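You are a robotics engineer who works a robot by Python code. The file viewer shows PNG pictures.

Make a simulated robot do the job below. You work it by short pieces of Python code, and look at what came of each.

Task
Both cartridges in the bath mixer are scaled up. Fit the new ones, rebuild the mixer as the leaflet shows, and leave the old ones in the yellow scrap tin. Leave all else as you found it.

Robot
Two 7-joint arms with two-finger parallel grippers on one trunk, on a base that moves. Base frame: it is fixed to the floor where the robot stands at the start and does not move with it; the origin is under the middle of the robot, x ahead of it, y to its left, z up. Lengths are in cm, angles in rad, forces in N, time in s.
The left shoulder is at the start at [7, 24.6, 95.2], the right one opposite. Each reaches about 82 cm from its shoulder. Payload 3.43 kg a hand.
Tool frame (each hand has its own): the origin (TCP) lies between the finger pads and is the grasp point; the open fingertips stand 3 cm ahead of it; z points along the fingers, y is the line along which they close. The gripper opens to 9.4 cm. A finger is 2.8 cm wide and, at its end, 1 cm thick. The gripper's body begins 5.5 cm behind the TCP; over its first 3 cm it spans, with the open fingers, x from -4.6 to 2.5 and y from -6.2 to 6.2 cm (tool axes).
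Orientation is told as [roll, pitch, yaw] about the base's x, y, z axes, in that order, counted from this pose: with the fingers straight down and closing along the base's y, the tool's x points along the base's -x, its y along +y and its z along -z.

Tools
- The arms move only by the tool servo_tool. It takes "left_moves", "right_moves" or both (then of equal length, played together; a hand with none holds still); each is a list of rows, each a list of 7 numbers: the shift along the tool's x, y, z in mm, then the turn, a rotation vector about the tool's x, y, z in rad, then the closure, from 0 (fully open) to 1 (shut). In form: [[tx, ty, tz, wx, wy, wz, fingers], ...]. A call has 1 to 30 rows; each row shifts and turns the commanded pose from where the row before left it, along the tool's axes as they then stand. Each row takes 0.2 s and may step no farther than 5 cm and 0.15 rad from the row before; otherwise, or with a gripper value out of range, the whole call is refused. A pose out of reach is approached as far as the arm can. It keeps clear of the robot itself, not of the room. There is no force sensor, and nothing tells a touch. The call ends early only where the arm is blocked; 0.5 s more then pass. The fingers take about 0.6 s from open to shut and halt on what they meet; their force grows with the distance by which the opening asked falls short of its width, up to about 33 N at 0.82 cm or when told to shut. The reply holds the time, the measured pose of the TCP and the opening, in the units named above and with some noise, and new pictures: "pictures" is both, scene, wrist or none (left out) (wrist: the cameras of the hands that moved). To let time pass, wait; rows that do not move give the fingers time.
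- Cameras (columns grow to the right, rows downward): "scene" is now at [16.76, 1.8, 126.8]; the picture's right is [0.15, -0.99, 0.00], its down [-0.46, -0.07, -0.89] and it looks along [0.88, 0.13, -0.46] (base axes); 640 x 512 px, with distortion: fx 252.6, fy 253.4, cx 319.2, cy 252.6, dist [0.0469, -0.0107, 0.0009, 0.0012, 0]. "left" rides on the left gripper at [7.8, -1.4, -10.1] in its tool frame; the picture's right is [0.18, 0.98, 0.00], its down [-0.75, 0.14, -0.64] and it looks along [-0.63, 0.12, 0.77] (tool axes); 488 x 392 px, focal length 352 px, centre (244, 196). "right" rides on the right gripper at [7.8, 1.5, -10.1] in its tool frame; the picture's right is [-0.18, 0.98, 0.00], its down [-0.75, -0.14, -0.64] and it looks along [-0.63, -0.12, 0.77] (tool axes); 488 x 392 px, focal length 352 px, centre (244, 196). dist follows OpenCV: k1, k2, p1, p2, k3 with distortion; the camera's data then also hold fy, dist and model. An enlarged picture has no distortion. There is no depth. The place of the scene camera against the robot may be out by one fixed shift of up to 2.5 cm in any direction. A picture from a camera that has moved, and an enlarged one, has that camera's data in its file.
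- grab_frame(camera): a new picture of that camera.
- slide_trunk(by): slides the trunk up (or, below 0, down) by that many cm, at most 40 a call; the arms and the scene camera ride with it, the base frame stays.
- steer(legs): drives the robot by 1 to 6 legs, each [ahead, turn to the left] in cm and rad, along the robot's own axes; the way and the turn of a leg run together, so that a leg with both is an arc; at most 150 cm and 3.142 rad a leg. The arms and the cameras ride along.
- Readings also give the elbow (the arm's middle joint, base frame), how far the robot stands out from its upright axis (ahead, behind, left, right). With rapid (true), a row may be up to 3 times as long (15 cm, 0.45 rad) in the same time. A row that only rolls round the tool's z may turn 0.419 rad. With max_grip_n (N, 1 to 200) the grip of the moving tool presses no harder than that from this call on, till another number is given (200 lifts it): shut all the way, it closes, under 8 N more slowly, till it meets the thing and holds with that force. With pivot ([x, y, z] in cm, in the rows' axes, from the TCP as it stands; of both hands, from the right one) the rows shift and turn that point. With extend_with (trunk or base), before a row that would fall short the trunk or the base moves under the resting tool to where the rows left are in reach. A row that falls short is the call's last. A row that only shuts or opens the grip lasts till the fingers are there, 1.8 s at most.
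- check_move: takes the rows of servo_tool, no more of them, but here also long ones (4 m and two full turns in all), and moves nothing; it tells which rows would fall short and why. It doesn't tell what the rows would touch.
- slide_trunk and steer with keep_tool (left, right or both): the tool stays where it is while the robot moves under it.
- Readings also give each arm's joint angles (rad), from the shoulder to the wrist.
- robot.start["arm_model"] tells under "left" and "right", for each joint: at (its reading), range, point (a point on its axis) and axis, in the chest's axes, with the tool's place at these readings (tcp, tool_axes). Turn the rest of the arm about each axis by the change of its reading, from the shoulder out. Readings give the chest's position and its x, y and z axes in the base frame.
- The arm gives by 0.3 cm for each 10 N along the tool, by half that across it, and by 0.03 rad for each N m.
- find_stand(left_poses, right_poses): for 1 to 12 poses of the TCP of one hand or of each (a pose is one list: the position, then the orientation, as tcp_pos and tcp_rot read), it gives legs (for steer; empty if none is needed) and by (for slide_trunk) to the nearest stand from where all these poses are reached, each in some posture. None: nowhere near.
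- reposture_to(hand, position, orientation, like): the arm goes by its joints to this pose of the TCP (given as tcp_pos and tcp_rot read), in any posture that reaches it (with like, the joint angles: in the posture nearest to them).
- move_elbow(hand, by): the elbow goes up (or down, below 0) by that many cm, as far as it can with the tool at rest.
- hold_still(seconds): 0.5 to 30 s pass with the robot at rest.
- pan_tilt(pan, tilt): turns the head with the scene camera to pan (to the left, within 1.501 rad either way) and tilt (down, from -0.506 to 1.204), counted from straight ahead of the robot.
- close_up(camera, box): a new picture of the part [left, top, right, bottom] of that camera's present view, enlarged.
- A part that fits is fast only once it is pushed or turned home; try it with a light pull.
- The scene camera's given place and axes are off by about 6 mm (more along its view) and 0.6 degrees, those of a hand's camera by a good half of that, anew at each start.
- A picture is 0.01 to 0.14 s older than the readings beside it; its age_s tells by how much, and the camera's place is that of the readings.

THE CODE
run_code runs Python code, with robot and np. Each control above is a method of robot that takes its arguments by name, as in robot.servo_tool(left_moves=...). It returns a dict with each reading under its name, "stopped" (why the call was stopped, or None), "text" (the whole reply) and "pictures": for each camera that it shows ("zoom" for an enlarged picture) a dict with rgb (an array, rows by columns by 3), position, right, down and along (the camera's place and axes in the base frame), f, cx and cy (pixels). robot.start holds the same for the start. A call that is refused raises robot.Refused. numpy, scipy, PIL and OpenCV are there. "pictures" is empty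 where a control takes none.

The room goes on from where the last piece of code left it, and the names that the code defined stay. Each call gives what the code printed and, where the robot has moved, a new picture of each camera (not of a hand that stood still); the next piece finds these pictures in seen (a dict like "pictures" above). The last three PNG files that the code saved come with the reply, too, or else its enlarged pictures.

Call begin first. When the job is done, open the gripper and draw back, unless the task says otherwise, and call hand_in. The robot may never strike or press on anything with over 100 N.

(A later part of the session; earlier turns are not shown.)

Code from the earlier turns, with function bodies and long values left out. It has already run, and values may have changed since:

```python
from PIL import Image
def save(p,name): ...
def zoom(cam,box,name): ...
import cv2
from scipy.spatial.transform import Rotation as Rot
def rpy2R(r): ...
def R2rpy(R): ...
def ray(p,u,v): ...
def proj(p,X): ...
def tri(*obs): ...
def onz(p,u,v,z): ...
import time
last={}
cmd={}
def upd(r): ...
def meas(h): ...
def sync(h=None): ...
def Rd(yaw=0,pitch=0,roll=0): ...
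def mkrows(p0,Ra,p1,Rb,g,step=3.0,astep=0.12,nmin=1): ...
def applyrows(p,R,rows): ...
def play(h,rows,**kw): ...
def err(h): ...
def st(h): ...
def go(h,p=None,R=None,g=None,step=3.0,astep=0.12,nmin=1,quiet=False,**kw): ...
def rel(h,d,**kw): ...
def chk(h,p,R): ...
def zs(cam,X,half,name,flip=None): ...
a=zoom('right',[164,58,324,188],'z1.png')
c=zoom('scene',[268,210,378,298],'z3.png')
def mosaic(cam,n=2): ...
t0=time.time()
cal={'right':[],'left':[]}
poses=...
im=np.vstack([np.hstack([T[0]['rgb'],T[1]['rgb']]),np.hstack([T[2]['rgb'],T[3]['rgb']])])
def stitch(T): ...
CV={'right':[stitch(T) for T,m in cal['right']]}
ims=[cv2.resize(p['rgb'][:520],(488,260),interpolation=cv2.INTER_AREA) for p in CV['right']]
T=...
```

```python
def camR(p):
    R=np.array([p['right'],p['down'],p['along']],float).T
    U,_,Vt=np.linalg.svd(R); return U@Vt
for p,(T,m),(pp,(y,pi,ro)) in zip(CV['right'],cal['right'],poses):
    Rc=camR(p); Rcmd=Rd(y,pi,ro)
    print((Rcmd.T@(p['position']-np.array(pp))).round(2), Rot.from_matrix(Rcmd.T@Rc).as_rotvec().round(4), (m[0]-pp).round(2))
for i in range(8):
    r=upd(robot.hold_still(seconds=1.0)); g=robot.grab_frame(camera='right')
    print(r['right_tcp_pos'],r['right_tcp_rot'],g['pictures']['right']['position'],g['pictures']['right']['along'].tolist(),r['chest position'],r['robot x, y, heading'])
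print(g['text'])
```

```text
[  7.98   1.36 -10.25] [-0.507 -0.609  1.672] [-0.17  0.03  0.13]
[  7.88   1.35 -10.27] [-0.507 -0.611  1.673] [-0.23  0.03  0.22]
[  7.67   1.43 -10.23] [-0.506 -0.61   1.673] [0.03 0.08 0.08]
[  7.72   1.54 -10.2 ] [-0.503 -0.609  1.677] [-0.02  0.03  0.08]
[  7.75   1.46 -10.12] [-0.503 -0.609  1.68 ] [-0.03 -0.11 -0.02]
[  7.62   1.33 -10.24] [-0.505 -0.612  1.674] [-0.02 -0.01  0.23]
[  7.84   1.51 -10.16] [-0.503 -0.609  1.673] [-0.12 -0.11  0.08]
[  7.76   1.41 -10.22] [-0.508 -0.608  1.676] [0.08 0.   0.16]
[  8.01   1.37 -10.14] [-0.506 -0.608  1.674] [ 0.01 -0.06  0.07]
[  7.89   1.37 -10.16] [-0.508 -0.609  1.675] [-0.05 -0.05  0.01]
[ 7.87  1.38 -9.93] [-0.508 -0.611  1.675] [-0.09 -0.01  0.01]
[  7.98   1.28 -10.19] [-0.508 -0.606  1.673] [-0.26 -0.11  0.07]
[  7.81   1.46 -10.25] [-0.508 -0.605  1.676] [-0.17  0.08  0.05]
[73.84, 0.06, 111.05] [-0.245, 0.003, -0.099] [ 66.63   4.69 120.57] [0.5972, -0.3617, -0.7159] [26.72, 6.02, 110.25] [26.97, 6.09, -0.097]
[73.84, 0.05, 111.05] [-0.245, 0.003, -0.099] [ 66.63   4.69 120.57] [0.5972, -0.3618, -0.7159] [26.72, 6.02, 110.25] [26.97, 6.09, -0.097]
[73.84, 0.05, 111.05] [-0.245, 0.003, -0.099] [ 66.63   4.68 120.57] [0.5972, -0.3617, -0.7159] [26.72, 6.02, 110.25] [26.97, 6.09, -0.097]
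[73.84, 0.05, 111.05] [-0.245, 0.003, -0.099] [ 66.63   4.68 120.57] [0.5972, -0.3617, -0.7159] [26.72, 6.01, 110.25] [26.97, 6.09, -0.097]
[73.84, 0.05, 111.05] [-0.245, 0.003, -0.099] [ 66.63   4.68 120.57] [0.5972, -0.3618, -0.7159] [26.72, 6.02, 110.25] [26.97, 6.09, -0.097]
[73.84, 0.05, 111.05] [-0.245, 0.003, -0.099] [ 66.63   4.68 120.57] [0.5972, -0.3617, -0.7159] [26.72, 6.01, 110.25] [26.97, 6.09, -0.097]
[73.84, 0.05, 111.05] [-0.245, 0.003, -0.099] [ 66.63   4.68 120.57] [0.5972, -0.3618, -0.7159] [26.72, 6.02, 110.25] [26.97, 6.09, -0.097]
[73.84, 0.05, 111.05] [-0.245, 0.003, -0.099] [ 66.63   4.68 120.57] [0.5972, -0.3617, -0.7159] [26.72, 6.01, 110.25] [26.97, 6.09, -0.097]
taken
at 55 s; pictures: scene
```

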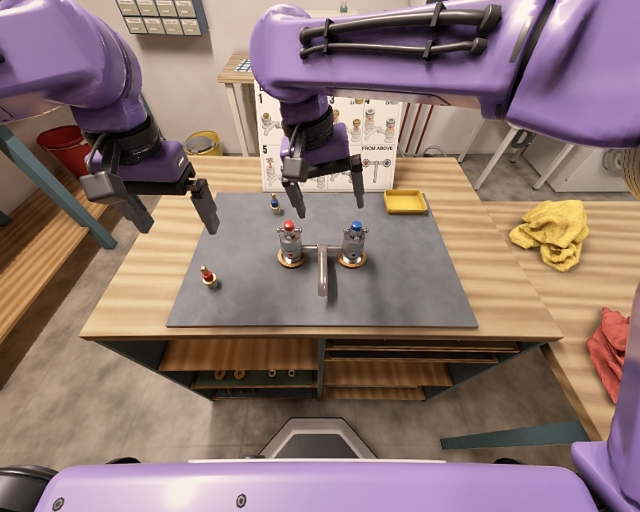

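```python
from scipy.optimize import least_squares
def masks(rgb):
    f=cv2.GaussianBlur(rgb,(0,0),0.8).astype(np.float32)
    r,g,b=f[...,0],f[...,1],f[...,2]; s=r+g+b+30
    return dict(blue=((b-r)/s>0.10), red=((r-np.maximum(g,b))/s>0.13)&(np.abs(g-b)/s<0.06), tan=((r-b)/s>0.10)&((g-b)/s>0.045))
def bpts(m):
    m=cv2.morphologyEx(m.astype(np.uint8),cv2.MORPH_OPEN,np.ones((3,3)))
    H,W=m.shape
    a=np.argwhere(m[:,1:]!=m[:,:-1]); b=np.argwhere(m[1:]!=m[:-1])
    P=np.vstack([np.c_[a[:,1]+1.0,a[:,0]+0.5],np.c_[b[:,1]+0.5,b[:,0]+1.0]])
    return P
def dirs(p,P): return np.c_[(P[:,0]-p['cx'])/p['f'],(P[:,1]-p['cy'])/p['f'],np.ones(len(P))]
def cylres(o,D,c,R,z0,z1):
    A=o[:2]+D[:,:2]*((z0-o[2])/D[:,2])[:,None]-c; B=o[:2]+D[:,:2]*((z1-o[2])/D[:,2])[:,None]-c
    d=B-A; t=np.clip(-(A*d).sum(1)/((d*d).sum(1)+1e-12),0,1)
    return np.linalg.norm(A+d*t[:,None],axis=1)-R
# nominal mount
def avgM(h):
    ts=[];Rs=[]
    for p,(T,m) in zip(CV[h],cal[h]):
        ts.append(m[1].T@(p['position']-m[0])); Rs.append(m[1].T@camR(p))
    return np.mean(ts,0),Rot.from_matrix(Rs).mean().as_matrix()
Mg={'right':avgM('right')}
def views(h,poses):
    V=[]
    for p,(T,m),(pp,(y,pi,ro)) in zip(CV[h],cal[h],poses):
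        Rt=camR(p)@Mg[h][1].T; pt=p['position']-Rt@Mg[h][0]
        src=[(np.array(pp,float),Rd(y,pi,ro)),m,(pt,Rt)]
        mk=masks(p['rgb'])
        V.append(dict(h=h,p=p,src=src,pos=np.mean([s[0] for s in src],0),R=Rot.from_matrix([s[1] for s in src]).mean().as_matrix(),pts={k:bpts(v) for k,v in mk.items()}))
    return V
VR=views('right',poses)
def circ(c,R,z,n=60):
    a=np.linspace(0,2*np.pi,n); return np.c_[c[0]+R*np.cos(a),c[1]+R*np.sin(a),np.full(n,z)]
def draw(p,curves,img=None,col=(0,255,0)):
    img=p['rgb'].copy() if img is None else img
    for C in curves:
        U=np.array([proj(p,X) for X in C])-0.5
        cv2.polylines(img,[np.round(U*16).astype(np.int32)],False,col,1,cv2.LINE_AA,4)
    return img
out=[]
for v in [VR[0],VR[1],VR[8],VR[12]]:
    img=draw(v['p'],[circ((78,-7.05),3.7,87.4),circ((79.5,7.85),3.7,87.4),circ((77.8,-7.05),1,99.2),circ((79.3,7.85),1,99.2)])
    for k,c in dict(blue=(0,255,255),red=(255,0,255),tan=(255,255,0)).items():
        P=v['pts'][k].astype(int); img[P[:,1].clip(0,783),P[:,0].clip(0,975)]=c
    out.append(img[:450])
Image.fromarray(np.vstack([np.hstack(out[:2]),np.hstack(out[2:])])).save('z1.png')
```

```text
at 55 s; pictures: z1.png
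```

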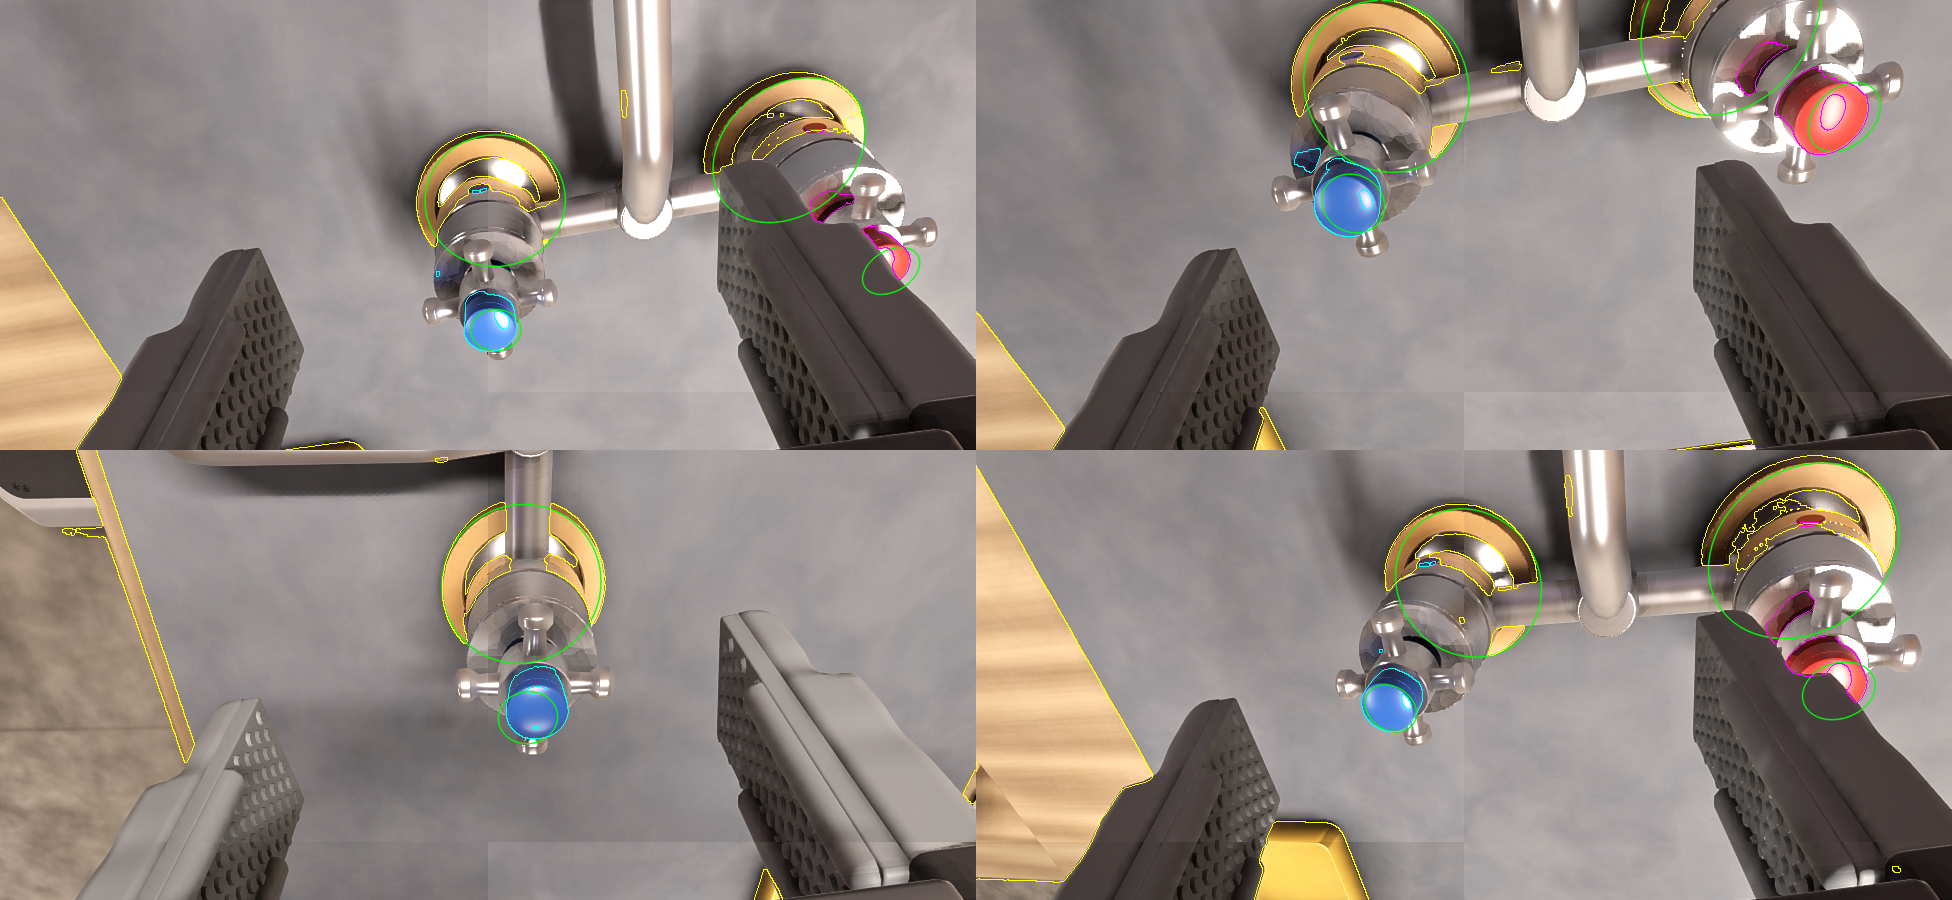

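```python
go('right',[66,-26,114],Rd(-0.1))
posesL=[([71,6,112],(-0.1,0,0)),([78,3,110],(-0.1,0,0)),([78,3,110],(0.6,0,0)),([79,5,110],(1.2,0,0)),([78,1,114],(-0.8,0,0)),([78,1,110],(-1.6,0,0)),([79,1,114],(-2.4,0,0)),([82,1,114],(-3.1,0,0)),([79,1,114],(-1.6,0,0)),([73,2,110],(-0.1,-0.35,0)),([78,2,114],(-0.1,0.2,0)),([75,-1,111],(-0.1,0,0.25)),([75,8,111],(-0.1,0,-0.3))]
cal['left']=[]
for p,(y,pi,ro) in posesL:
    go('left',p,Rd(y,pi,ro))
    upd(robot.hold_still(seconds=0.5))
    cal['left'].append((mosaic('left'),meas('left')))
CV['left']=[stitch(T) for T,m in cal['left']]
ims=[cv2.resize(p['rgb'][:520],(488,260),interpolation=cv2.INTER_AREA) for p in CV['left']]
while len(ims)%3: ims.append(np.zeros_like(ims[0]))
Image.fromarray(np.vstack([np.hstack(ims[i:i+3]) for i in range(0,len(ims),3)])).save('z1.png')
Mg['left']=avgM('left'); VL=views('left',posesL)
```

```text
right pos [ 65.87 -25.99 113.98] rot [ 0.002  0.    -0.097] w 9.4 err [-0.13  0.01 -0.02] [ 0.002 -0.     0.003] q [ 2.72  1.    0.88  1.86 -0.2  -2.17  1.47]
left pos [ 70.97   5.86 112.07] rot [ 0.003 -0.001 -0.105] w 9.41 err [-0.03 -0.14  0.07] [ 0.003 -0.001 -0.005] q [ 2.54  0.31  1.03  1.62 -0.13 -1.75  1.52]
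left pos [ 78.17   2.78 110.  ] rot [ 0.006  0.001 -0.103] w 9.41 err [ 0.17 -0.22 -0.  ] [ 0.006  0.    -0.003] q [ 2.36  0.14  1.    1.28 -0.15 -1.8   1.43]
left pos [ 78.04   2.98 109.94] rot [ 0.003 -0.003  0.598] w 9.41 err [ 0.04 -0.02 -0.06] [ 0.004 -0.001 -0.002] q [ 2.46  0.07  0.84  1.29 -0.02 -1.71  2.  ]
left pos [ 79.18   4.93 109.84] rot [ 0.    -0.004  1.196] w 9.41 err [ 0.18 -0.07 -0.16] [ 0.004 -0.001 -0.004] q [ 2.54  0.02  0.68  1.3   0.11 -1.64  2.44]
left pos [ 78.01   1.08 114.09] rot [ 0.003  0.001 -0.805] w 9.41 err [0.01 0.08 0.09] [ 0.003 -0.001 -0.005] q [ 2.27  0.11  1.22  1.13 -0.16 -2.04  0.9 ]
left pos [ 78.09   0.95 109.82] rot [-0.001  0.003 -1.606] w 9.41 err [ 0.09 -0.05 -0.18] [ 0.003  0.001 -0.006] q [ 2.08  0.18  1.42  1.23 -0.38 -2.08  0.24]
left pos [ 79.13   0.87 114.14] rot [ 0.001 -0.001 -2.403] w 9.41 err [ 0.13 -0.13  0.14] [-0.001  0.    -0.003] q [ 2.    0.13  1.63  1.08 -0.35 -2.37 -0.4 ]
left pos [ 82.     0.96 113.97] rot [-0.001  0.001 -3.104] w 9.41 err [-0.   -0.04 -0.03] [ 0.001 -0.001 -0.004] q [ 1.92  0.04  1.76  0.89 -0.42 -2.51 -1.1 ]
left pos [ 79.09   1.12 113.95] rot [ 0.005  0.    -1.604] w 9.41 err [ 0.09  0.12 -0.05] [-0.    -0.005 -0.004] q [ 2.19  0.11  1.31  1.08 -0.22 -2.12  0.15]
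left pos [ 73.06   2.04 109.99] rot [ 0.005 -0.353 -0.106] w 9.41 err [ 0.06  0.04 -0.01] [ 0.004 -0.003 -0.004] q [ 2.64  0.21  0.97  1.75 -0.5  -1.34  1.54]
left pos [ 78.17   2.16 113.96] rot [ 0.003  0.196 -0.107] w 9.41 err [ 0.17  0.16 -0.04] [ 0.003 -0.004 -0.008] q [ 2.32 -0.02  0.94  0.93  0.29 -2.21  1.51]
left pos [ 75.32  -1.07 110.84] rot [ 0.254 -0.005 -0.099] w 9.41 err [ 0.32 -0.07 -0.16] [ 0.003 -0.005  0.001] q [ 2.43 -0.14  0.93  1.12  0.04 -2.03  1.57]
left pos [ 75.1    8.13 111.  ] rot [-0.294 -0.004 -0.102] w 9.41 err [0.1  0.13 0.  ] [ 0.006 -0.005 -0.002] q [ 2.46  0.52  1.    1.65 -0.2  -1.51  1.28]
at 91 s; pictures: scene, right, left, z1.png
```

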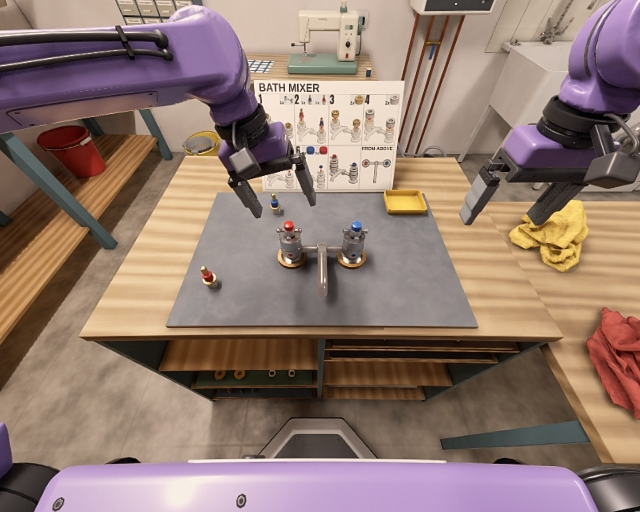

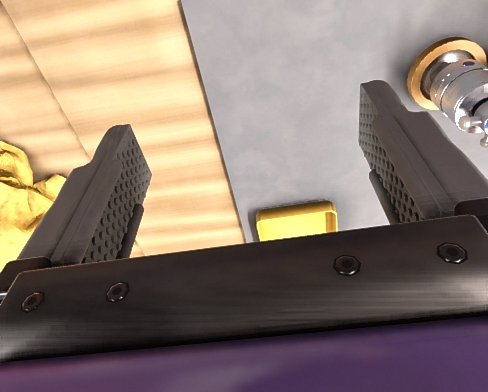

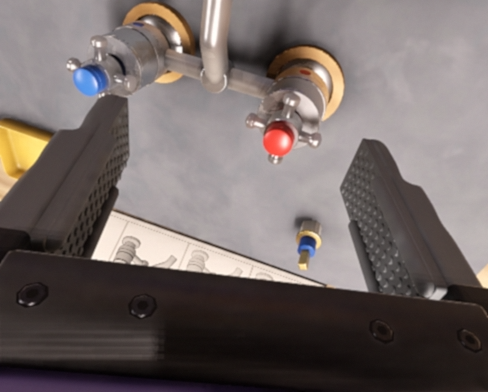

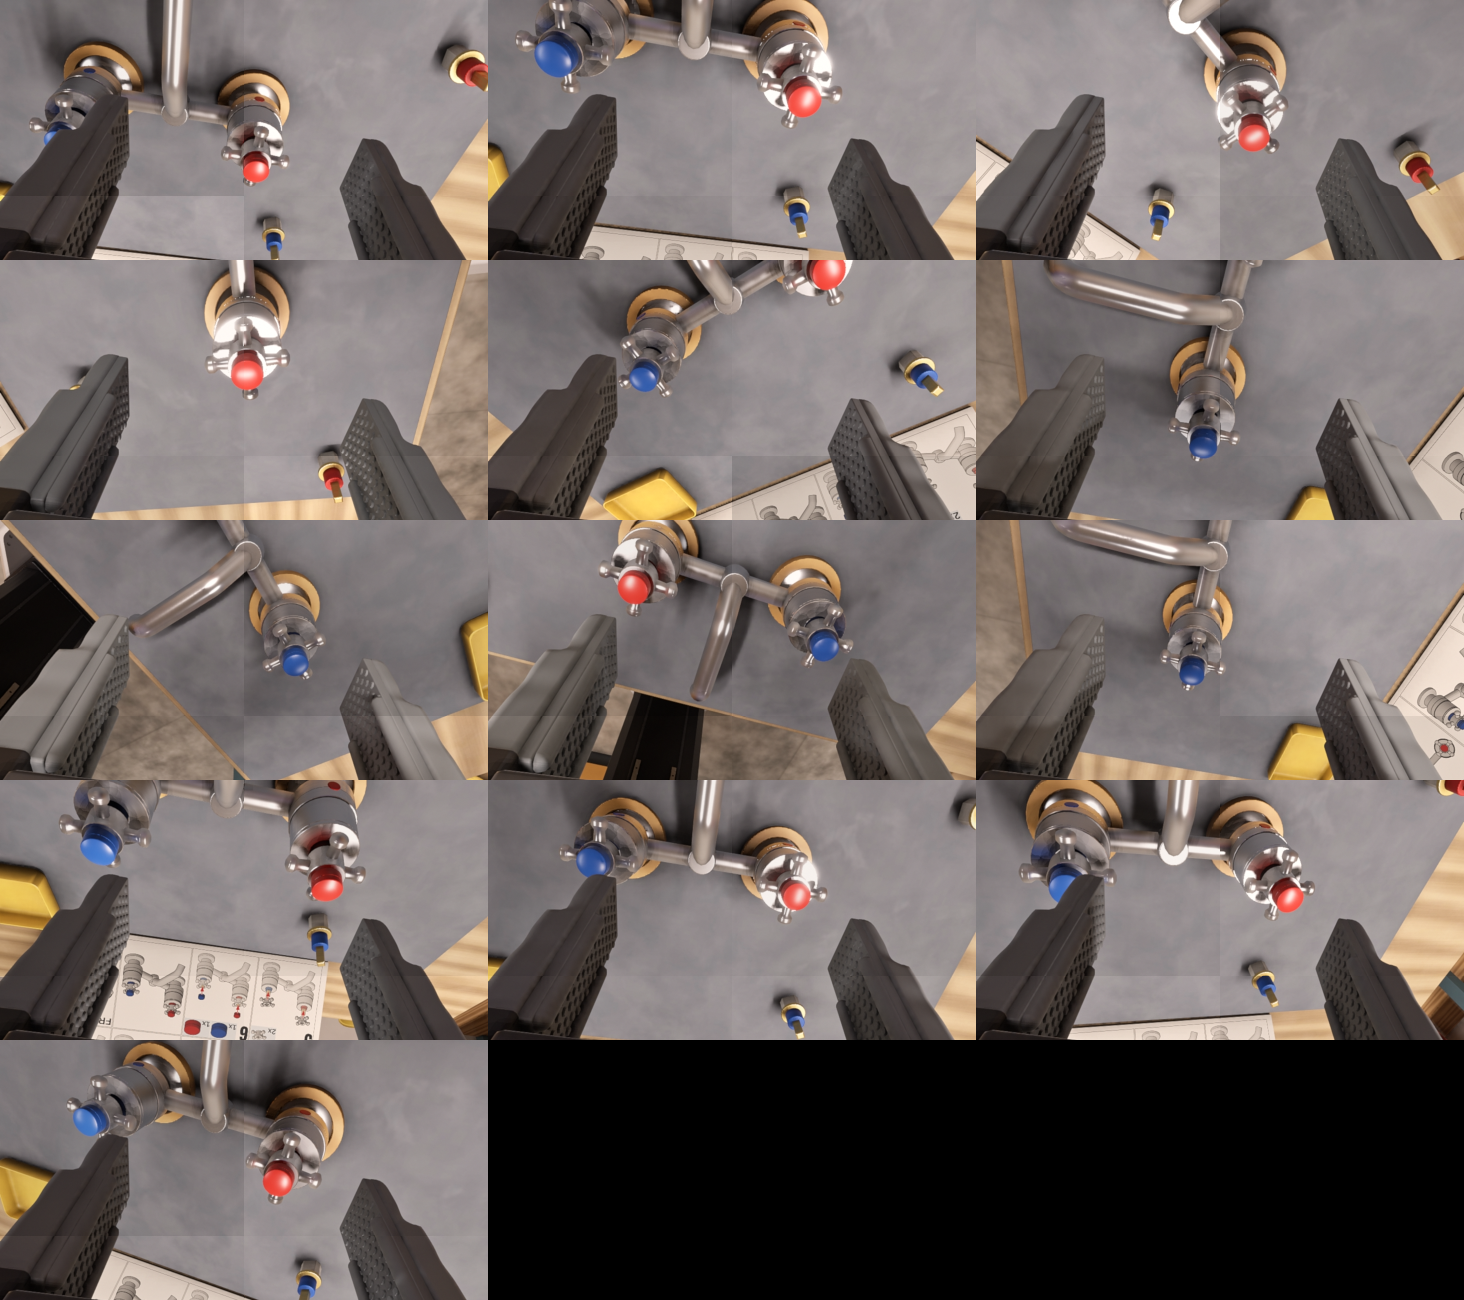

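```python
VV=VR+VL
for v in VV:
    s=v['src'][1:]
    v['pos']=np.mean([a[0] for a in s],0); v['R']=Rot.from_matrix([a[1] for a in s]).mean().as_matrix()
    v['d']={k:dirs(v['p'],P[P[:,1]<480]) for k,P in v['pts'].items()}
def unpack(x):
    M={h:(Mg[h][0]+x[6*i:6*i+3], Mg[h][1]@Rot.from_rotvec(x[6*i+3:6*i+6]).as_matrix()) for i,h in enumerate(['right','left'])}
    o=x[12:26]
    objs=[('tan',o[0:2],o[4],o[5],o[6]),('tan',o[2:4],o[4],o[5],o[6]),('blue',o[7:9],o[11],o[12],o[13]),('red',o[9:11],o[11],o[12],o[13])]
    return M,objs,x[26:].reshape(-1,6)
def vcam(v,M,d):
    R=Rot.from_rotvec(d[3:]).as_matrix()@v['R']; p=v['pos']+d[:3]
    return p+R@M[v['h']][0], R@M[v['h']][1]
def select(x,th):
    M,objs,dv=unpack(x); sel=[]
    for v,d in zip(VV,dv):
        o,Rc=vcam(v,M,d); s=[]
        for k,c,R,z0,z1 in objs:
            D=v['d'][k]; r=cylres(o,D@Rc.T,c,R,z0,z1); D=D[np.abs(r)<th]
            s.append(D[::max(1,len(D)//100)])
        sel.append(s)
    return sel
def resf(x,sel,sc,sp,sr):
    M,objs,dv=unpack(x); out=[]
    for v,d,s in zip(VV,dv,sel):
        o,Rc=vcam(v,M,d)
        for (k,c,R,z0,z1),D in zip(objs,s):
            r=cylres(o,D@Rc.T,c,R,z0,z1)/(sc*(1.5 if k=='tan' else 1)); out.append(0.35*np.sign(r)*np.sqrt(np.log1p(r*r)))
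    out.append((dv/np.array([sp]*3+[sr]*3)).ravel())
    out.append(x[:12]/np.array(([0.4]*3+[0.008]*3)*2))
    return np.concatenate(out)
x=np.r_[np.zeros(12),78,-7.2,79.5,7.7,3.85,86.4,87.5,77.9,-7.1,79.4,7.7,1.03,98.0,99.1,np.zeros(6*len(VV))]
from scipy.sparse import lil_matrix
t0=time.time()
for th,sc in [(0.5,0.2),(0.3,0.1),(0.15,0.04),(0.1,0.025)]:
    sel=select(x,th)
    n=len(resf(x,sel,sc,0.06,0.002)); Sp=lil_matrix((n,len(x)),dtype=int); i=0
    for j,s in enumerate(sel):
        m=sum(len(D) for D in s); Sp[i:i+m,:26]=1; Sp[i:i+m,26+6*j:32+6*j]=1; i+=m
    for j in range(6*len(VV)): Sp[i+j,26+j]=1
    i+=6*len(VV)
    for j in range(12): Sp[i+j,j]=1
    sol=least_squares(resf,x,args=(sel,sc,0.06,0.002),jac_sparsity=Sp,x_scale='jac',max_nfev=40); x=sol.x
    print(th,sol.cost,x[:12].round(4),x[12:26],time.time()-t0)
xcal=x.copy()
M,objs,dv=unpack(x); print(dv.round(3))
```

```text
0.5 161.33041267462374 [-0.144 -0.071 -0.306 -0.002  0.002  0.     0.151  0.011  0.285 -0.002
 -0.003 -0.003] [78.029 -7.362 79.455  7.585  3.721 87.337 88.096 78.053 -7.351 79.433
  7.55   0.994 98.003 99.395] 3.823904514312744
0.3 165.98629171917605 [-0.137 -0.115 -0.391 -0.003  0.003  0.001  0.154 -0.004  0.292 -0.003
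 -0.003 -0.003] [78.045 -7.385 79.467  7.571  3.727 87.423 88.261 78.067 -7.366 79.443
  7.558  1.015 98.025 99.438] 7.825368404388428
0.15 317.2691470123163 [-0.174 -0.134 -0.361 -0.002  0.003  0.001  0.11  -0.028  0.305 -0.002
 -0.003 -0.002] [78.055 -7.357 79.47   7.553  3.722 87.464 88.381 78.06  -7.342 79.451
  7.553  1.019 98.021 99.451] 14.327420949935913
0.1 413.8102147547383 [-0.164 -0.139 -0.359 -0.003  0.003  0.002  0.109 -0.026  0.307 -0.002
 -0.003 -0.002] [78.053 -7.348 79.473  7.55   3.72  87.482 88.413 78.052 -7.338 79.464
  7.561  1.022 98.012 99.449] 20.534756183624268
[[-0.013  0.027  0.044  0.002  0.001  0.   ]
 [ 0.005  0.059 -0.023  0.001 -0.001 -0.   ]
 [-0.062 -0.024  0.001 -0.     0.     0.   ]
 [ 0.038 -0.003  0.009 -0.    -0.001  0.   ]
 [ 0.029  0.085  0.056  0.001 -0.001  0.   ]
 [ 0.022 -0.015 -0.042  0.001  0.     0.002]
 [ 0.035  0.061 -0.012 -0.    -0.001 -0.001]
 [-0.003  0.028 -0.002  0.     0.001  0.   ]
 [-0.02   0.023 -0.016  0.    -0.    -0.   ]
 [ 0.022  0.004  0.013  0.    -0.001  0.001]
 [ 0.013  0.007 -0.016  0.     0.001 -0.001]
 [-0.036  0.048 -0.057  0.001 -0.    -0.001]
 [ 0.029 -0.028  0.075 -0.     0.    -0.001]
 [ 0.024 -0.002  0.011  0.    -0.001  0.001]
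 [ 0.043  0.014 -0.022  0.    -0.    -0.   ]
 [-0.038 -0.025 -0.017 -0.001  0.     0.   ]
 [-0.061  0.011  0.021 -0.     0.     0.   ]
 [-0.004 -0.041 -0.003 -0.001 -0.    -0.001]
 [ 0.012 -0.003  0.019  0.    -0.     0.   ]
 [ 0.024 -0.023 -0.01  -0.    -0.001  0.   ]
 [ 0.05  -0.058 -0.027 -0.001  0.    -0.001]
 [-0.053 -0.049  0.064 -0.001  0.    -0.   ]
 [-0.029  0.069 -0.019  0.    -0.001  0.001]
 [ 0.008 -0.095 -0.044 -0.002  0.001 -0.   ]
 [-0.044 -0.048 -0.012 -0.001  0.002 -0.   ]
 [ 0.01  -0.022  0.009  0.    -0.001  0.001]]
at 91 s; pictures: none, as the robot has not moved
```

```python
def truep(v,M,d):
    o,Rc=vcam(v,M,d); p=dict(v['p']); p.update(position=o,right=Rc[:,0],down=Rc[:,1],along=Rc[:,2]); return p
out=[]
for j in [0,1,9,12,14,22]:
    p=truep(VV[j],M,dv[j]); img=draw(p,[circ(c,R,z) for k,c,R,z0,z1 in objs for z in (z0,z1)]); out.append(img[:400])
Image.fromarray(np.vstack([np.hstack(out[i:i+2]) for i in (0,2,4)])).save('z1.png')
def kabsch(A,B):
    a=A.mean(0);b=B.mean(0);U,_,Vt=np.linalg.svd((B-b).T@(A-a));R=U@np.diag([1,1,np.linalg.det(U@Vt)])@Vt;return R,b-R@a
for h,idx in (('right',range(13)),('left',range(13,26))):
    tp=np.array([VV[j]['pos']+dv[j][:3] for j in idx])
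    for si,nm in enumerate(['cmd','tcp','cam']):
        e=tp-np.array([VV[j]['src'][si][0] for j in idx])
        er=np.array([Rot.from_matrix(Rot.from_rotvec(dv[j][3:]).as_matrix()@VV[j]['R']@VV[j]['src'][si][1].T).as_rotvec() for j in idx])
        print(h,nm,e.mean(0),e.std(0),er.mean(0).round(4),(er.std(0)*1000).round(1))
        if si==0: print(e.round(2))
```

```text
right cmd [-0.082  0.033  0.091] [0.087 0.043 0.074] [ 0.001 -0.001  0.001] [1.9 1.3 1.7]
[[-0.2   0.04  0.19]
 [-0.17  0.05  0.19]
 [-0.02  0.06  0.12]
 [-0.03  0.03  0.1 ]
 [ 0.01  0.01  0.05]
 [-0.05  0.04  0.15]
 [-0.1  -0.01  0.06]
 [ 0.05  0.04  0.15]
 [-0.03  0.12  0.04]
 [-0.07 -0.02  0.03]
 [-0.09  0.   -0.07]
 [-0.28 -0.04  0.01]
 [-0.08  0.09  0.16]]
right tcp [-0.002  0.049  0.001] [0.04  0.056 0.056] [ 0.001 -0.     0.   ] [1.1 0.8 1.1]
right cam [ 0.011 -0.007  0.004] [0.049 0.058 0.029] [ 0.  0. -0.] [0.6 1.  0.8]
left cmd [ 0.104  0.051 -0.038] [0.099 0.079 0.062] [ 0.002 -0.002 -0.004] [2.4 1.9 2.2]
[[ 0.04 -0.08  0.04]
 [ 0.2  -0.09  0.01]
 [ 0.1   0.01 -0.06]
 [ 0.18  0.07 -0.12]
 [ 0.02  0.1  -0.03]
 [ 0.02  0.06 -0.08]
 [ 0.05 -0.01  0.05]
 [-0.02  0.06 -0.07]
 [ 0.07  0.1  -0.02]
 [ 0.08  0.14  0.  ]
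 [ 0.24  0.09 -0.08]
 [ 0.32  0.02 -0.16]
 [ 0.04  0.2   0.02]]
left tcp [-0.01   0.071 -0.002] [0.05  0.05  0.048] [-0.001 -0.     0.   ] [1.  0.8 1. ]
left cam [ 0.001 -0.113 -0.002] [0.087 0.064 0.048] [-0.  0.  0.] [0.9 1.  0.9]
at 91 s; pictures: z1.png
```

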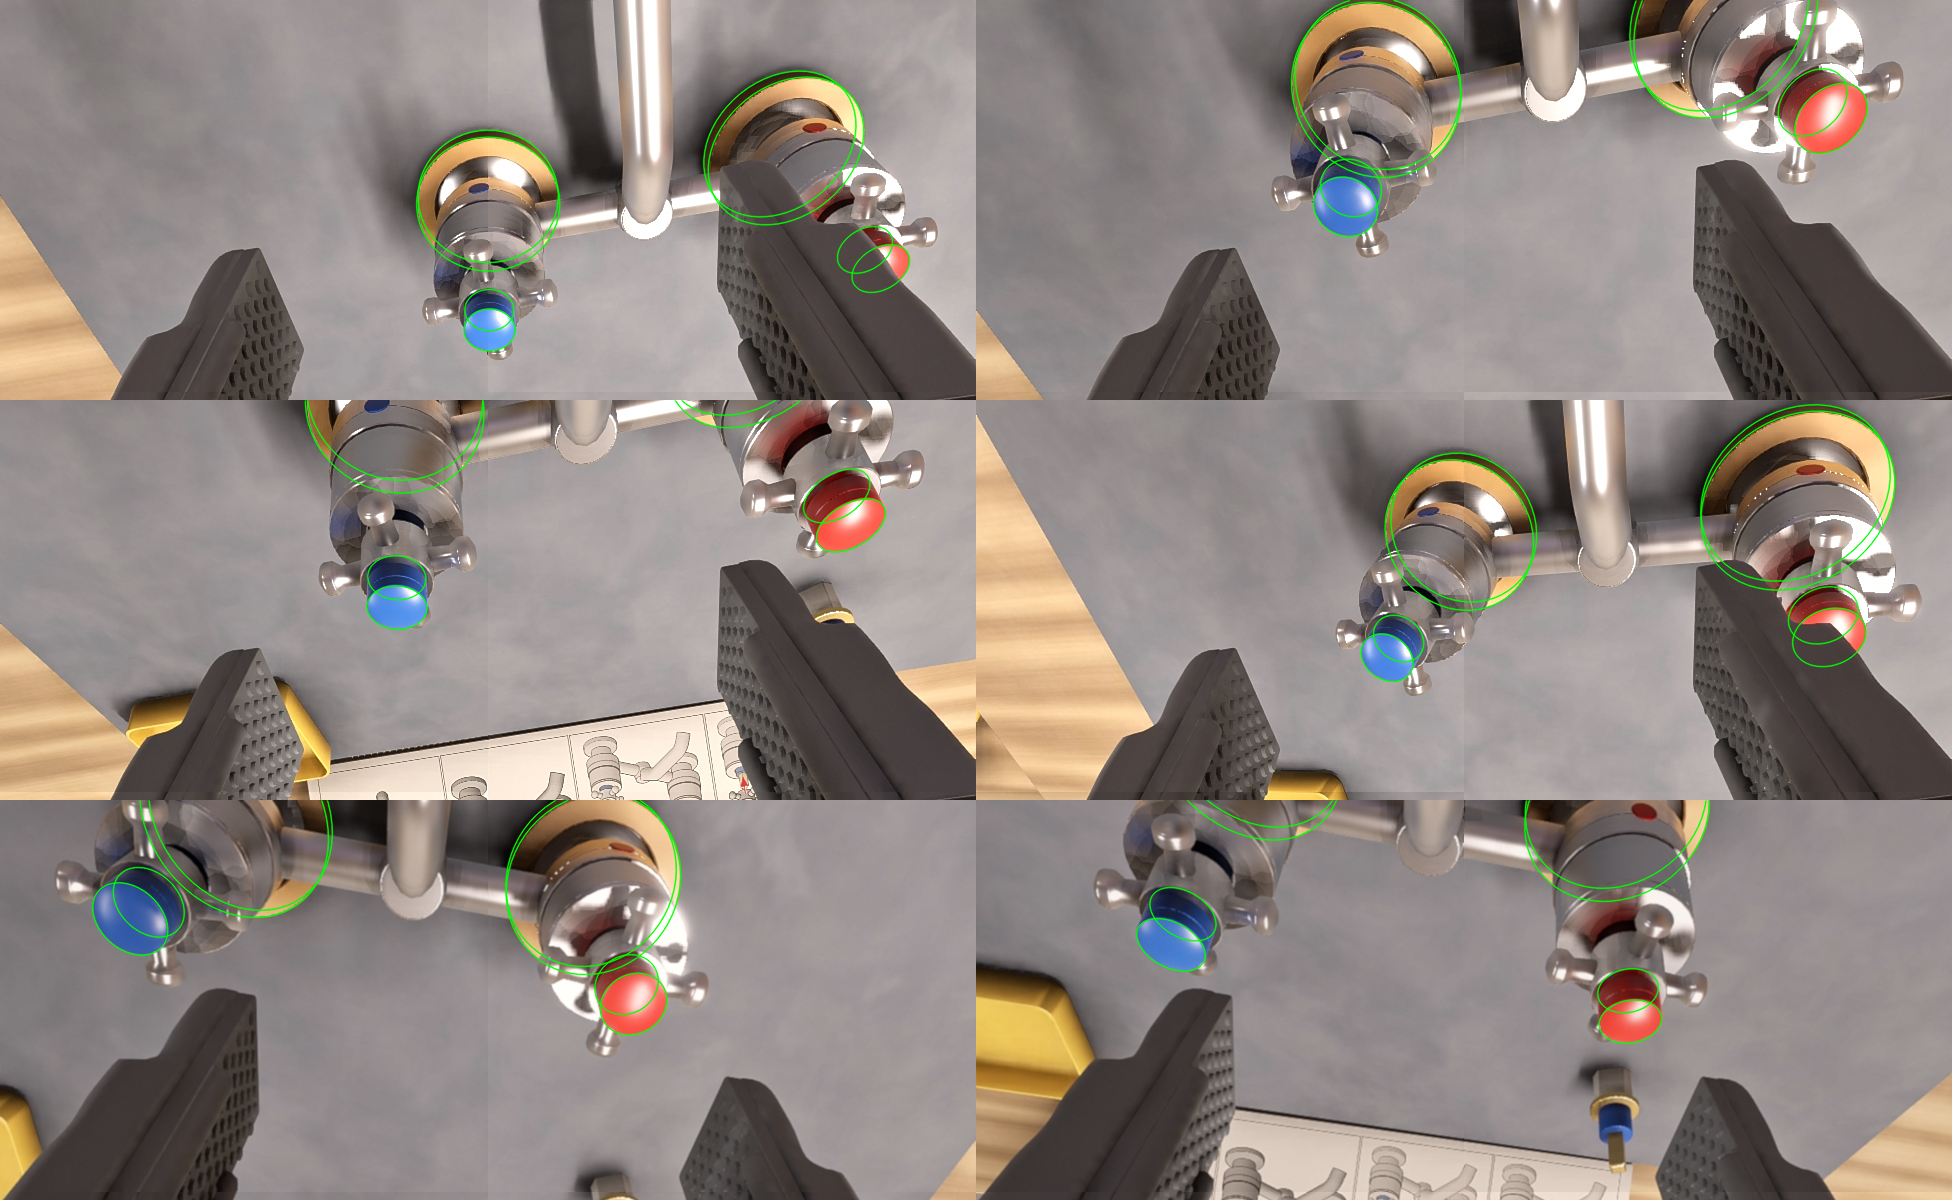

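```python
Mt=M
def tcp_from_cam(h,p):
    Rt=camR(p)@Mg[h][1].T; return p['position']-Rt@Mg[h][0],Rt
def est(h,p=None):
    if p is None: p=robot.grab_frame(camera=h)['pictures'][h]
    a=meas(h); b=tcp_from_cam(h,p)
    return (a[0]+b[0])/2, Rot.from_matrix([a[1],b[1]]).mean().as_matrix()
def setcam(p,o,Rc):
    p=dict(p); p.update(position=o,right=Rc[:,0],down=Rc[:,1],along=Rc[:,2]); return p
def fix(h,p):
    if h=='scene': return p
    t,R=est(h,p); q=setcam(p,t+R@Mt[h][0],R@Mt[h][1]); q['tcp']=(t,R); q['h']=h; return q
def toolcam(h,p): return setcam(p,Mt[h][0],Mt[h][1])
def look(h,X=None,half=60,name=None,n=1):
    p=fix(h,robot.grab_frame(camera=h)['pictures'][h])
    if X is None:
        z=fix(h,stitch(mosaic(h,2)))
    else:
        u,v=proj(p,X); H,W=p['rgb'].shape[:2]; hw=half; hh=half*H/W
        u=np.clip(u,hw,W-hw); v=np.clip(v,hh,H-hh)
        T=[robot.close_up(camera=h,box=[float(u-hw+2*hw*i/n),float(v-hh+2*hh*j/n),float(u-hw+2*hw*(i+1)/n),float(v-hh+2*hh*(j+1)/n)])['pictures']['zoom'] for j in range(n) for i in range(n)]
        z=fix(h,stitch(T))
    if name: save(z,name)
    return z
def fine(h,p,R,tol=0.04,n=3,quiet=False,**kw):
    p=np.array(p,float)
    t,Rm=est(h)
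    go(h,cmd[h][0]+(p-t),R@Rm.T@cmd[h][1],quiet=True,**kw)
    for i in range(n+1):
        t,Rm=est(h); e=p-t; er=Rot.from_matrix(R@Rm.T).as_rotvec()
        if (np.abs(e).max()<tol and np.abs(er).max()<0.004) or i==n or np.abs(e).max()>0.6: break
        go(h,cmd[h][0]+e,R@Rm.T@cmd[h][1],quiet=True,nmin=2)
    if not quiet: print(h,'at',t.round(2),R2rpy(Rm).round(3),'resid',e.round(2),er.round(3),'it',i,'w',last[h+'_gripper_width'],'q7',last[h+'_joint angles'][6])
    return t,Rm
def onplane(p,u,v,ax,val):
    o,d=ray(p,u,v); return o+d*(val-o[ax])/d[ax]
tc=toolcam('right',CV['right'][1])
for u,v,y in [(260,248,-4.7),(303,345,-4.7),(722,165,4.7),(718,285,4.7)]: print(onplane(tc,u,v,1,y))
tc=toolcam('left',CV['left'][1])
for u,v,y in [(256,196,-4.7),(258,312,-4.7),(726,280,4.7),(680,378,4.7)]: print(onplane(tc,u,v,1,y))
YAW=-0.095
go('left',[72,18,112],Rd(YAW))
go('right',[72,-8,110],Rd(YAW),g=0.78)
go('right',nmin=3)
a=look('right',None,name='z1.png')
print(chk('left',[70,14,103],Rd(YAW-1.57,-0.7)))
```

```text
[ 1.385 -4.7    2.787]
[-1.184 -4.7    2.8  ]
[1.546 4.7   2.531]
[-1.166  4.7    2.573]
[ 1.46  -4.7    2.663]
[-1.14  -4.7    2.578]
[1.418 4.7   2.601]
[-1.205  4.7    2.612]
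left pos [ 72.06  18.3  112.24] rot [ 0.005  0.001 -0.097] w 9.41 err [0.06 0.3  0.24] [ 0.005  0.001 -0.002] q [ 2.67  0.62  0.86  1.8  -0.19 -1.81  1.4 ]
right pos [ 71.73  -8.05 110.17] rot [-0.001  0.004 -0.098] w 2.06 err [-0.27 -0.05  0.17] [-0.001  0.004 -0.003] q [ 2.45  0.49  1.05  1.68 -0.26 -1.8   1.52]
right pos [ 71.75  -8.09 110.18] rot [ 0.003  0.001 -0.098] w 2.06 err [-0.25 -0.09  0.18] [ 0.003  0.001 -0.003] q [ 2.45  0.49  1.05  1.69 -0.27 -1.8   1.52]
every row is in reach
at 95 s; pictures: scene, right, left, z1.png
```

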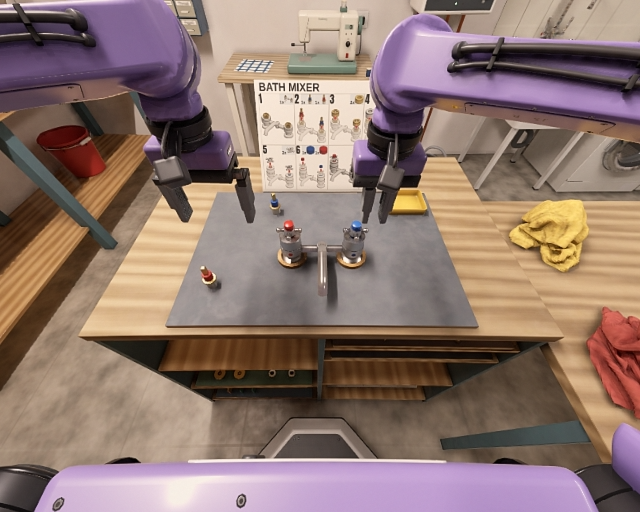

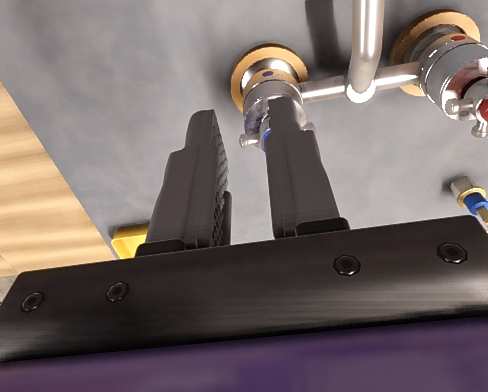

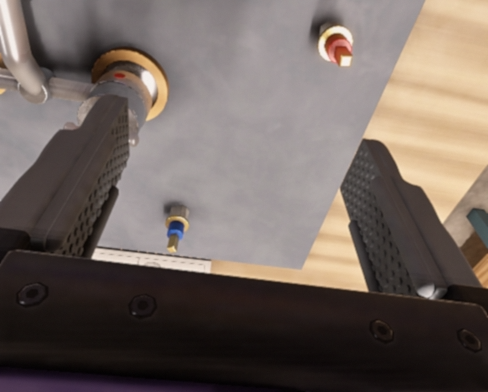

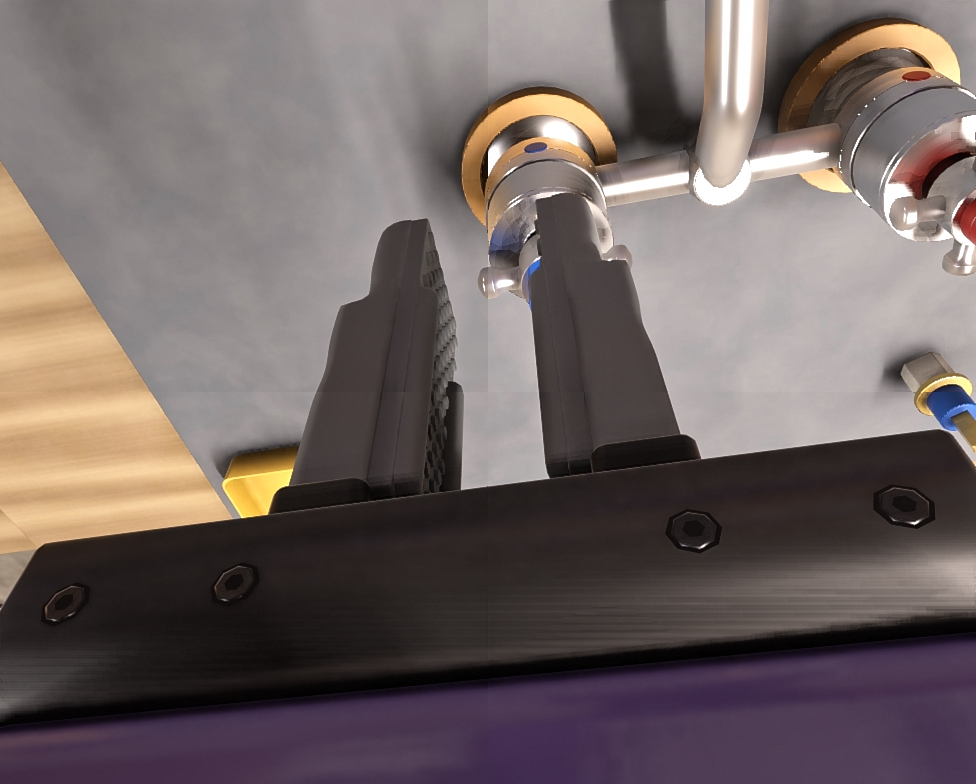

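```python
B=np.array([78.052,-7.342]); Rr=np.array([79.467,7.556])
def W(w): return float(np.clip(1-w/9.4,0,1))
OBS_L=([67,11,101],Rd(-0.9,-0.7))
print(chk('left',*OBS_L))
go('left',[67,14,110],OBS_L[1]); go('left',*OBS_L)
go('right',[*B,108],Rd(YAW),g=W(3.6))
fine('right',[*B,104],Rd(YAW))
a=look('left',[*B,96],70,'z1.png',2)
b=look('right',[*B,99],90,'z2.png',2)
```

```text
every row is in reach
left pos [ 67.13  14.21 109.96] rot [ 0.002 -0.7   -0.903] w 9.41 err [ 0.13  0.21 -0.04] [ 0.001 -0.001 -0.002] q [ 2.58  1.17  1.09  2.41 -0.95 -1.14  0.74]
left pos [ 67.04  11.17 101.01] rot [ 0.003 -0.701 -0.904] w 9.41 err [0.04 0.17 0.01] [ 0.001 -0.002 -0.002] q [ 2.4   1.05  0.98  2.5  -1.42 -0.91  0.94]
right pos [ 77.98  -7.44 107.94] rot [ 0.001  0.004 -0.097] w 3.57 err [-0.07 -0.1  -0.06] [ 0.001  0.004 -0.002] q [ 2.3   0.36  1.04  1.44 -0.3  -1.8   1.42]
right at [ 78.08  -7.39 104.02] [-0.    -0.003 -0.089] resid [-0.03  0.05 -0.02] [ 0.001  0.003 -0.006] it 3 w 3.57 q7 1.403
at 104 s; pictures: scene, right, left, z1.png, z2.png
```

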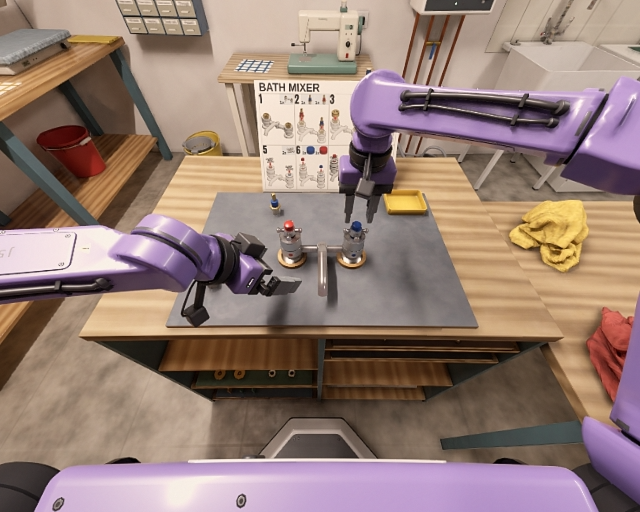

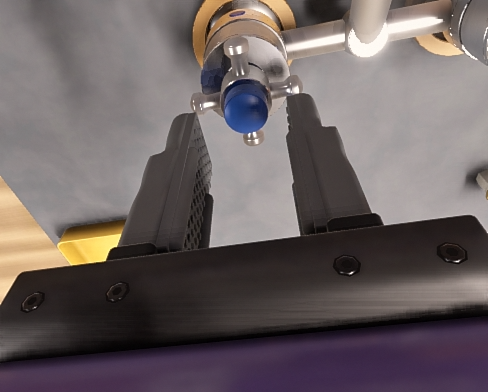

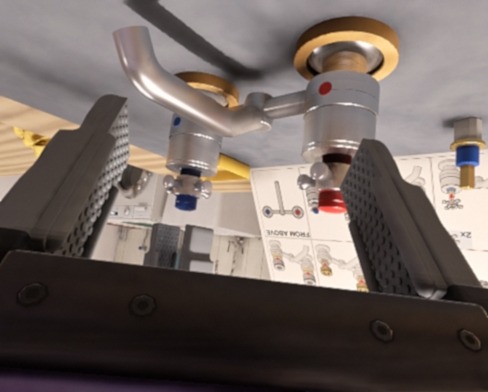

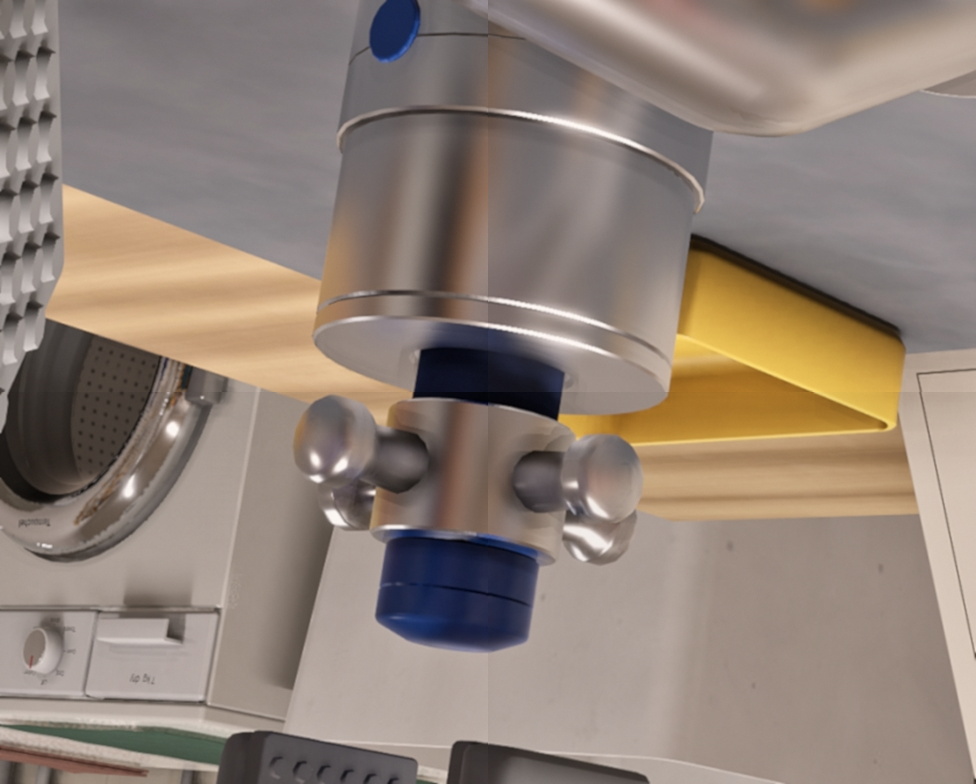

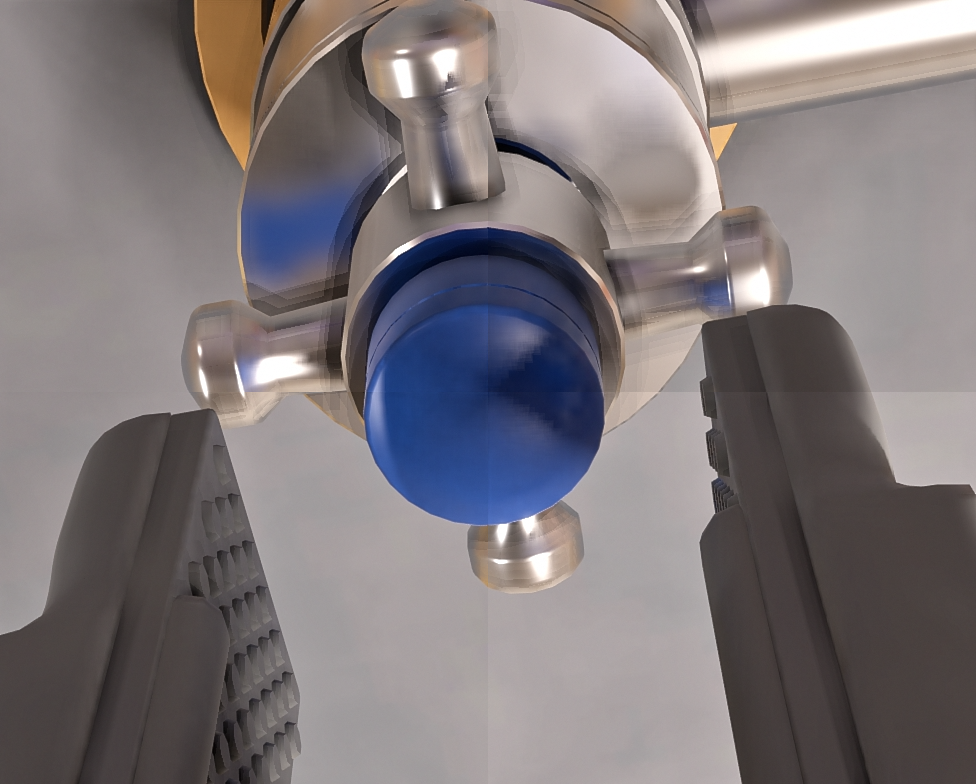

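```python
def projN(p,X):
    d=X-p['position']; z=d@p['along']
    return np.stack([p['cx']+p['f']*(d@p['right'])/z,p['cy']+p['f']*(d@p['down'])/z],-1)
def warp(p,O,ex,ey,w,h,s):
    i,j=np.meshgrid((np.arange(w)+0.5-w/2)/s,(np.arange(h)+0.5-h/2)/s)
    U=projN(p,O+i[...,None]*ex+j[...,None]*ey)-0.5
    return cv2.remap(p['rgb'],U[...,0].astype(np.float32),U[...,1].astype(np.float32),cv2.INTER_LINEAR)
def side(p,c,z0,z1,hw=4.0,s=70,name=None,curves=(),gam=1.0):
    d=np.array([c[0],c[1]])-p['position'][:2]; d/=np.linalg.norm(d)
    ex=np.array([d[1],-d[0],0]); O=np.array([c[0],c[1],(z0+z1)/2]); w=int(2*hw*s); h=int((z1-z0)*s)
    if len(curves): p=dict(p,rgb=draw(p,curves))
    img=warp(p,O,ex,np.array([0,0,-1.]),w,h,s)
    if gam!=1: img=(255*(img/255.)**gam).astype(np.uint8)
    for z in np.arange(np.ceil(z0*2)/2,z1,0.5):
        y=int(round((z1-z)*s)); L=22 if abs(z-round(z))<.01 else 10
        for x0 in (0,w-L,w//2-L//2): cv2.line(img,(x0,y),(x0+L,y),(0,255,0),1)
        if L>12: cv2.putText(img,'%d'%round(z),(24,y+4),0,0.45,(0,255,0),1)
    for k in np.arange(-int(hw),hw+.01,0.5):
        x=int(round(w/2+k*s)); L=18 if abs(k-round(k))<.01 else 8
        cv2.line(img,(x,0),(x,L),(0,255,0),1);cv2.line(img,(x,h-L),(x,h),(0,255,0),1)
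    for y in range(0,h,12): cv2.line(img,(w//2,y),(w//2,y+3),(0,255,0),1)
    if name: Image.fromarray(img).save(name)
    print('side: right of picture =',ex[:2].round(2),'cam',p['position'].round(1))
    return img
def top(p,c,z,hw=3.0,s=100,name=None,yaw=None,radii=(),gam=1.0):
    yaw=YAW if yaw is None else yaw
    f=np.array([np.cos(yaw),np.sin(yaw),0]); l=np.array([-np.sin(yaw),np.cos(yaw),0]); w=int(2*hw*s)
    img=warp(p,np.array([c[0],c[1],z]),-l,-f,w,w,s)
    if gam!=1: img=(255*(img/255.)**gam).astype(np.uint8)
    for y in range(0,w,12): cv2.line(img,(w//2,y),(w//2,y+3),(0,255,0),1); cv2.line(img,(y,w//2),(y+3,w//2),(0,255,0),1)
    for k in np.arange(-int(hw),hw+.01,0.5):
        x=int(round(w/2+k*s)); cv2.line(img,(x,w//2-4),(x,w//2+4),(0,255,0),1);cv2.line(img,(w//2-4,x),(w//2+4,x),(0,255,0),1)
    for r in radii:
        for a in range(0,360,15): cv2.ellipse(img,(w//2,w//2),(int(round(r*s)),)*2,0,a,a+6,(0,255,0),1,cv2.LINE_AA)
    if name: Image.fromarray(img).save(name)
    return img
def fingers(h,w=None,tip=3.0):
    t,R=est(h); w=last[h+'_gripper_width'] if w is None else w
    return [np.array([t+R@np.array([x,sg*w/2,z]) for x,z in [(-1.4,0),(-1.4,tip),(1.4,tip),(1.4,0)]]) for sg in(-1,1)]
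a=look('left',[*B,96],110,None,2)
side(a,B,88,104,hw=5,s=60,name='z1.png',curves=fingers('right'));
a2=look('left',[*Rr,94],120,None,2)
side(a2,Rr,86,101,hw=5,s=60,name='z2.png');
```

```text
side: right of picture = [-0.81 -0.59] cam [ 58.3  20.  103.5]
side: right of picture = [-0.51 -0.86] cam [ 58.3  20.  103.5]
at 104 s; pictures: z1.png, z2.png
```

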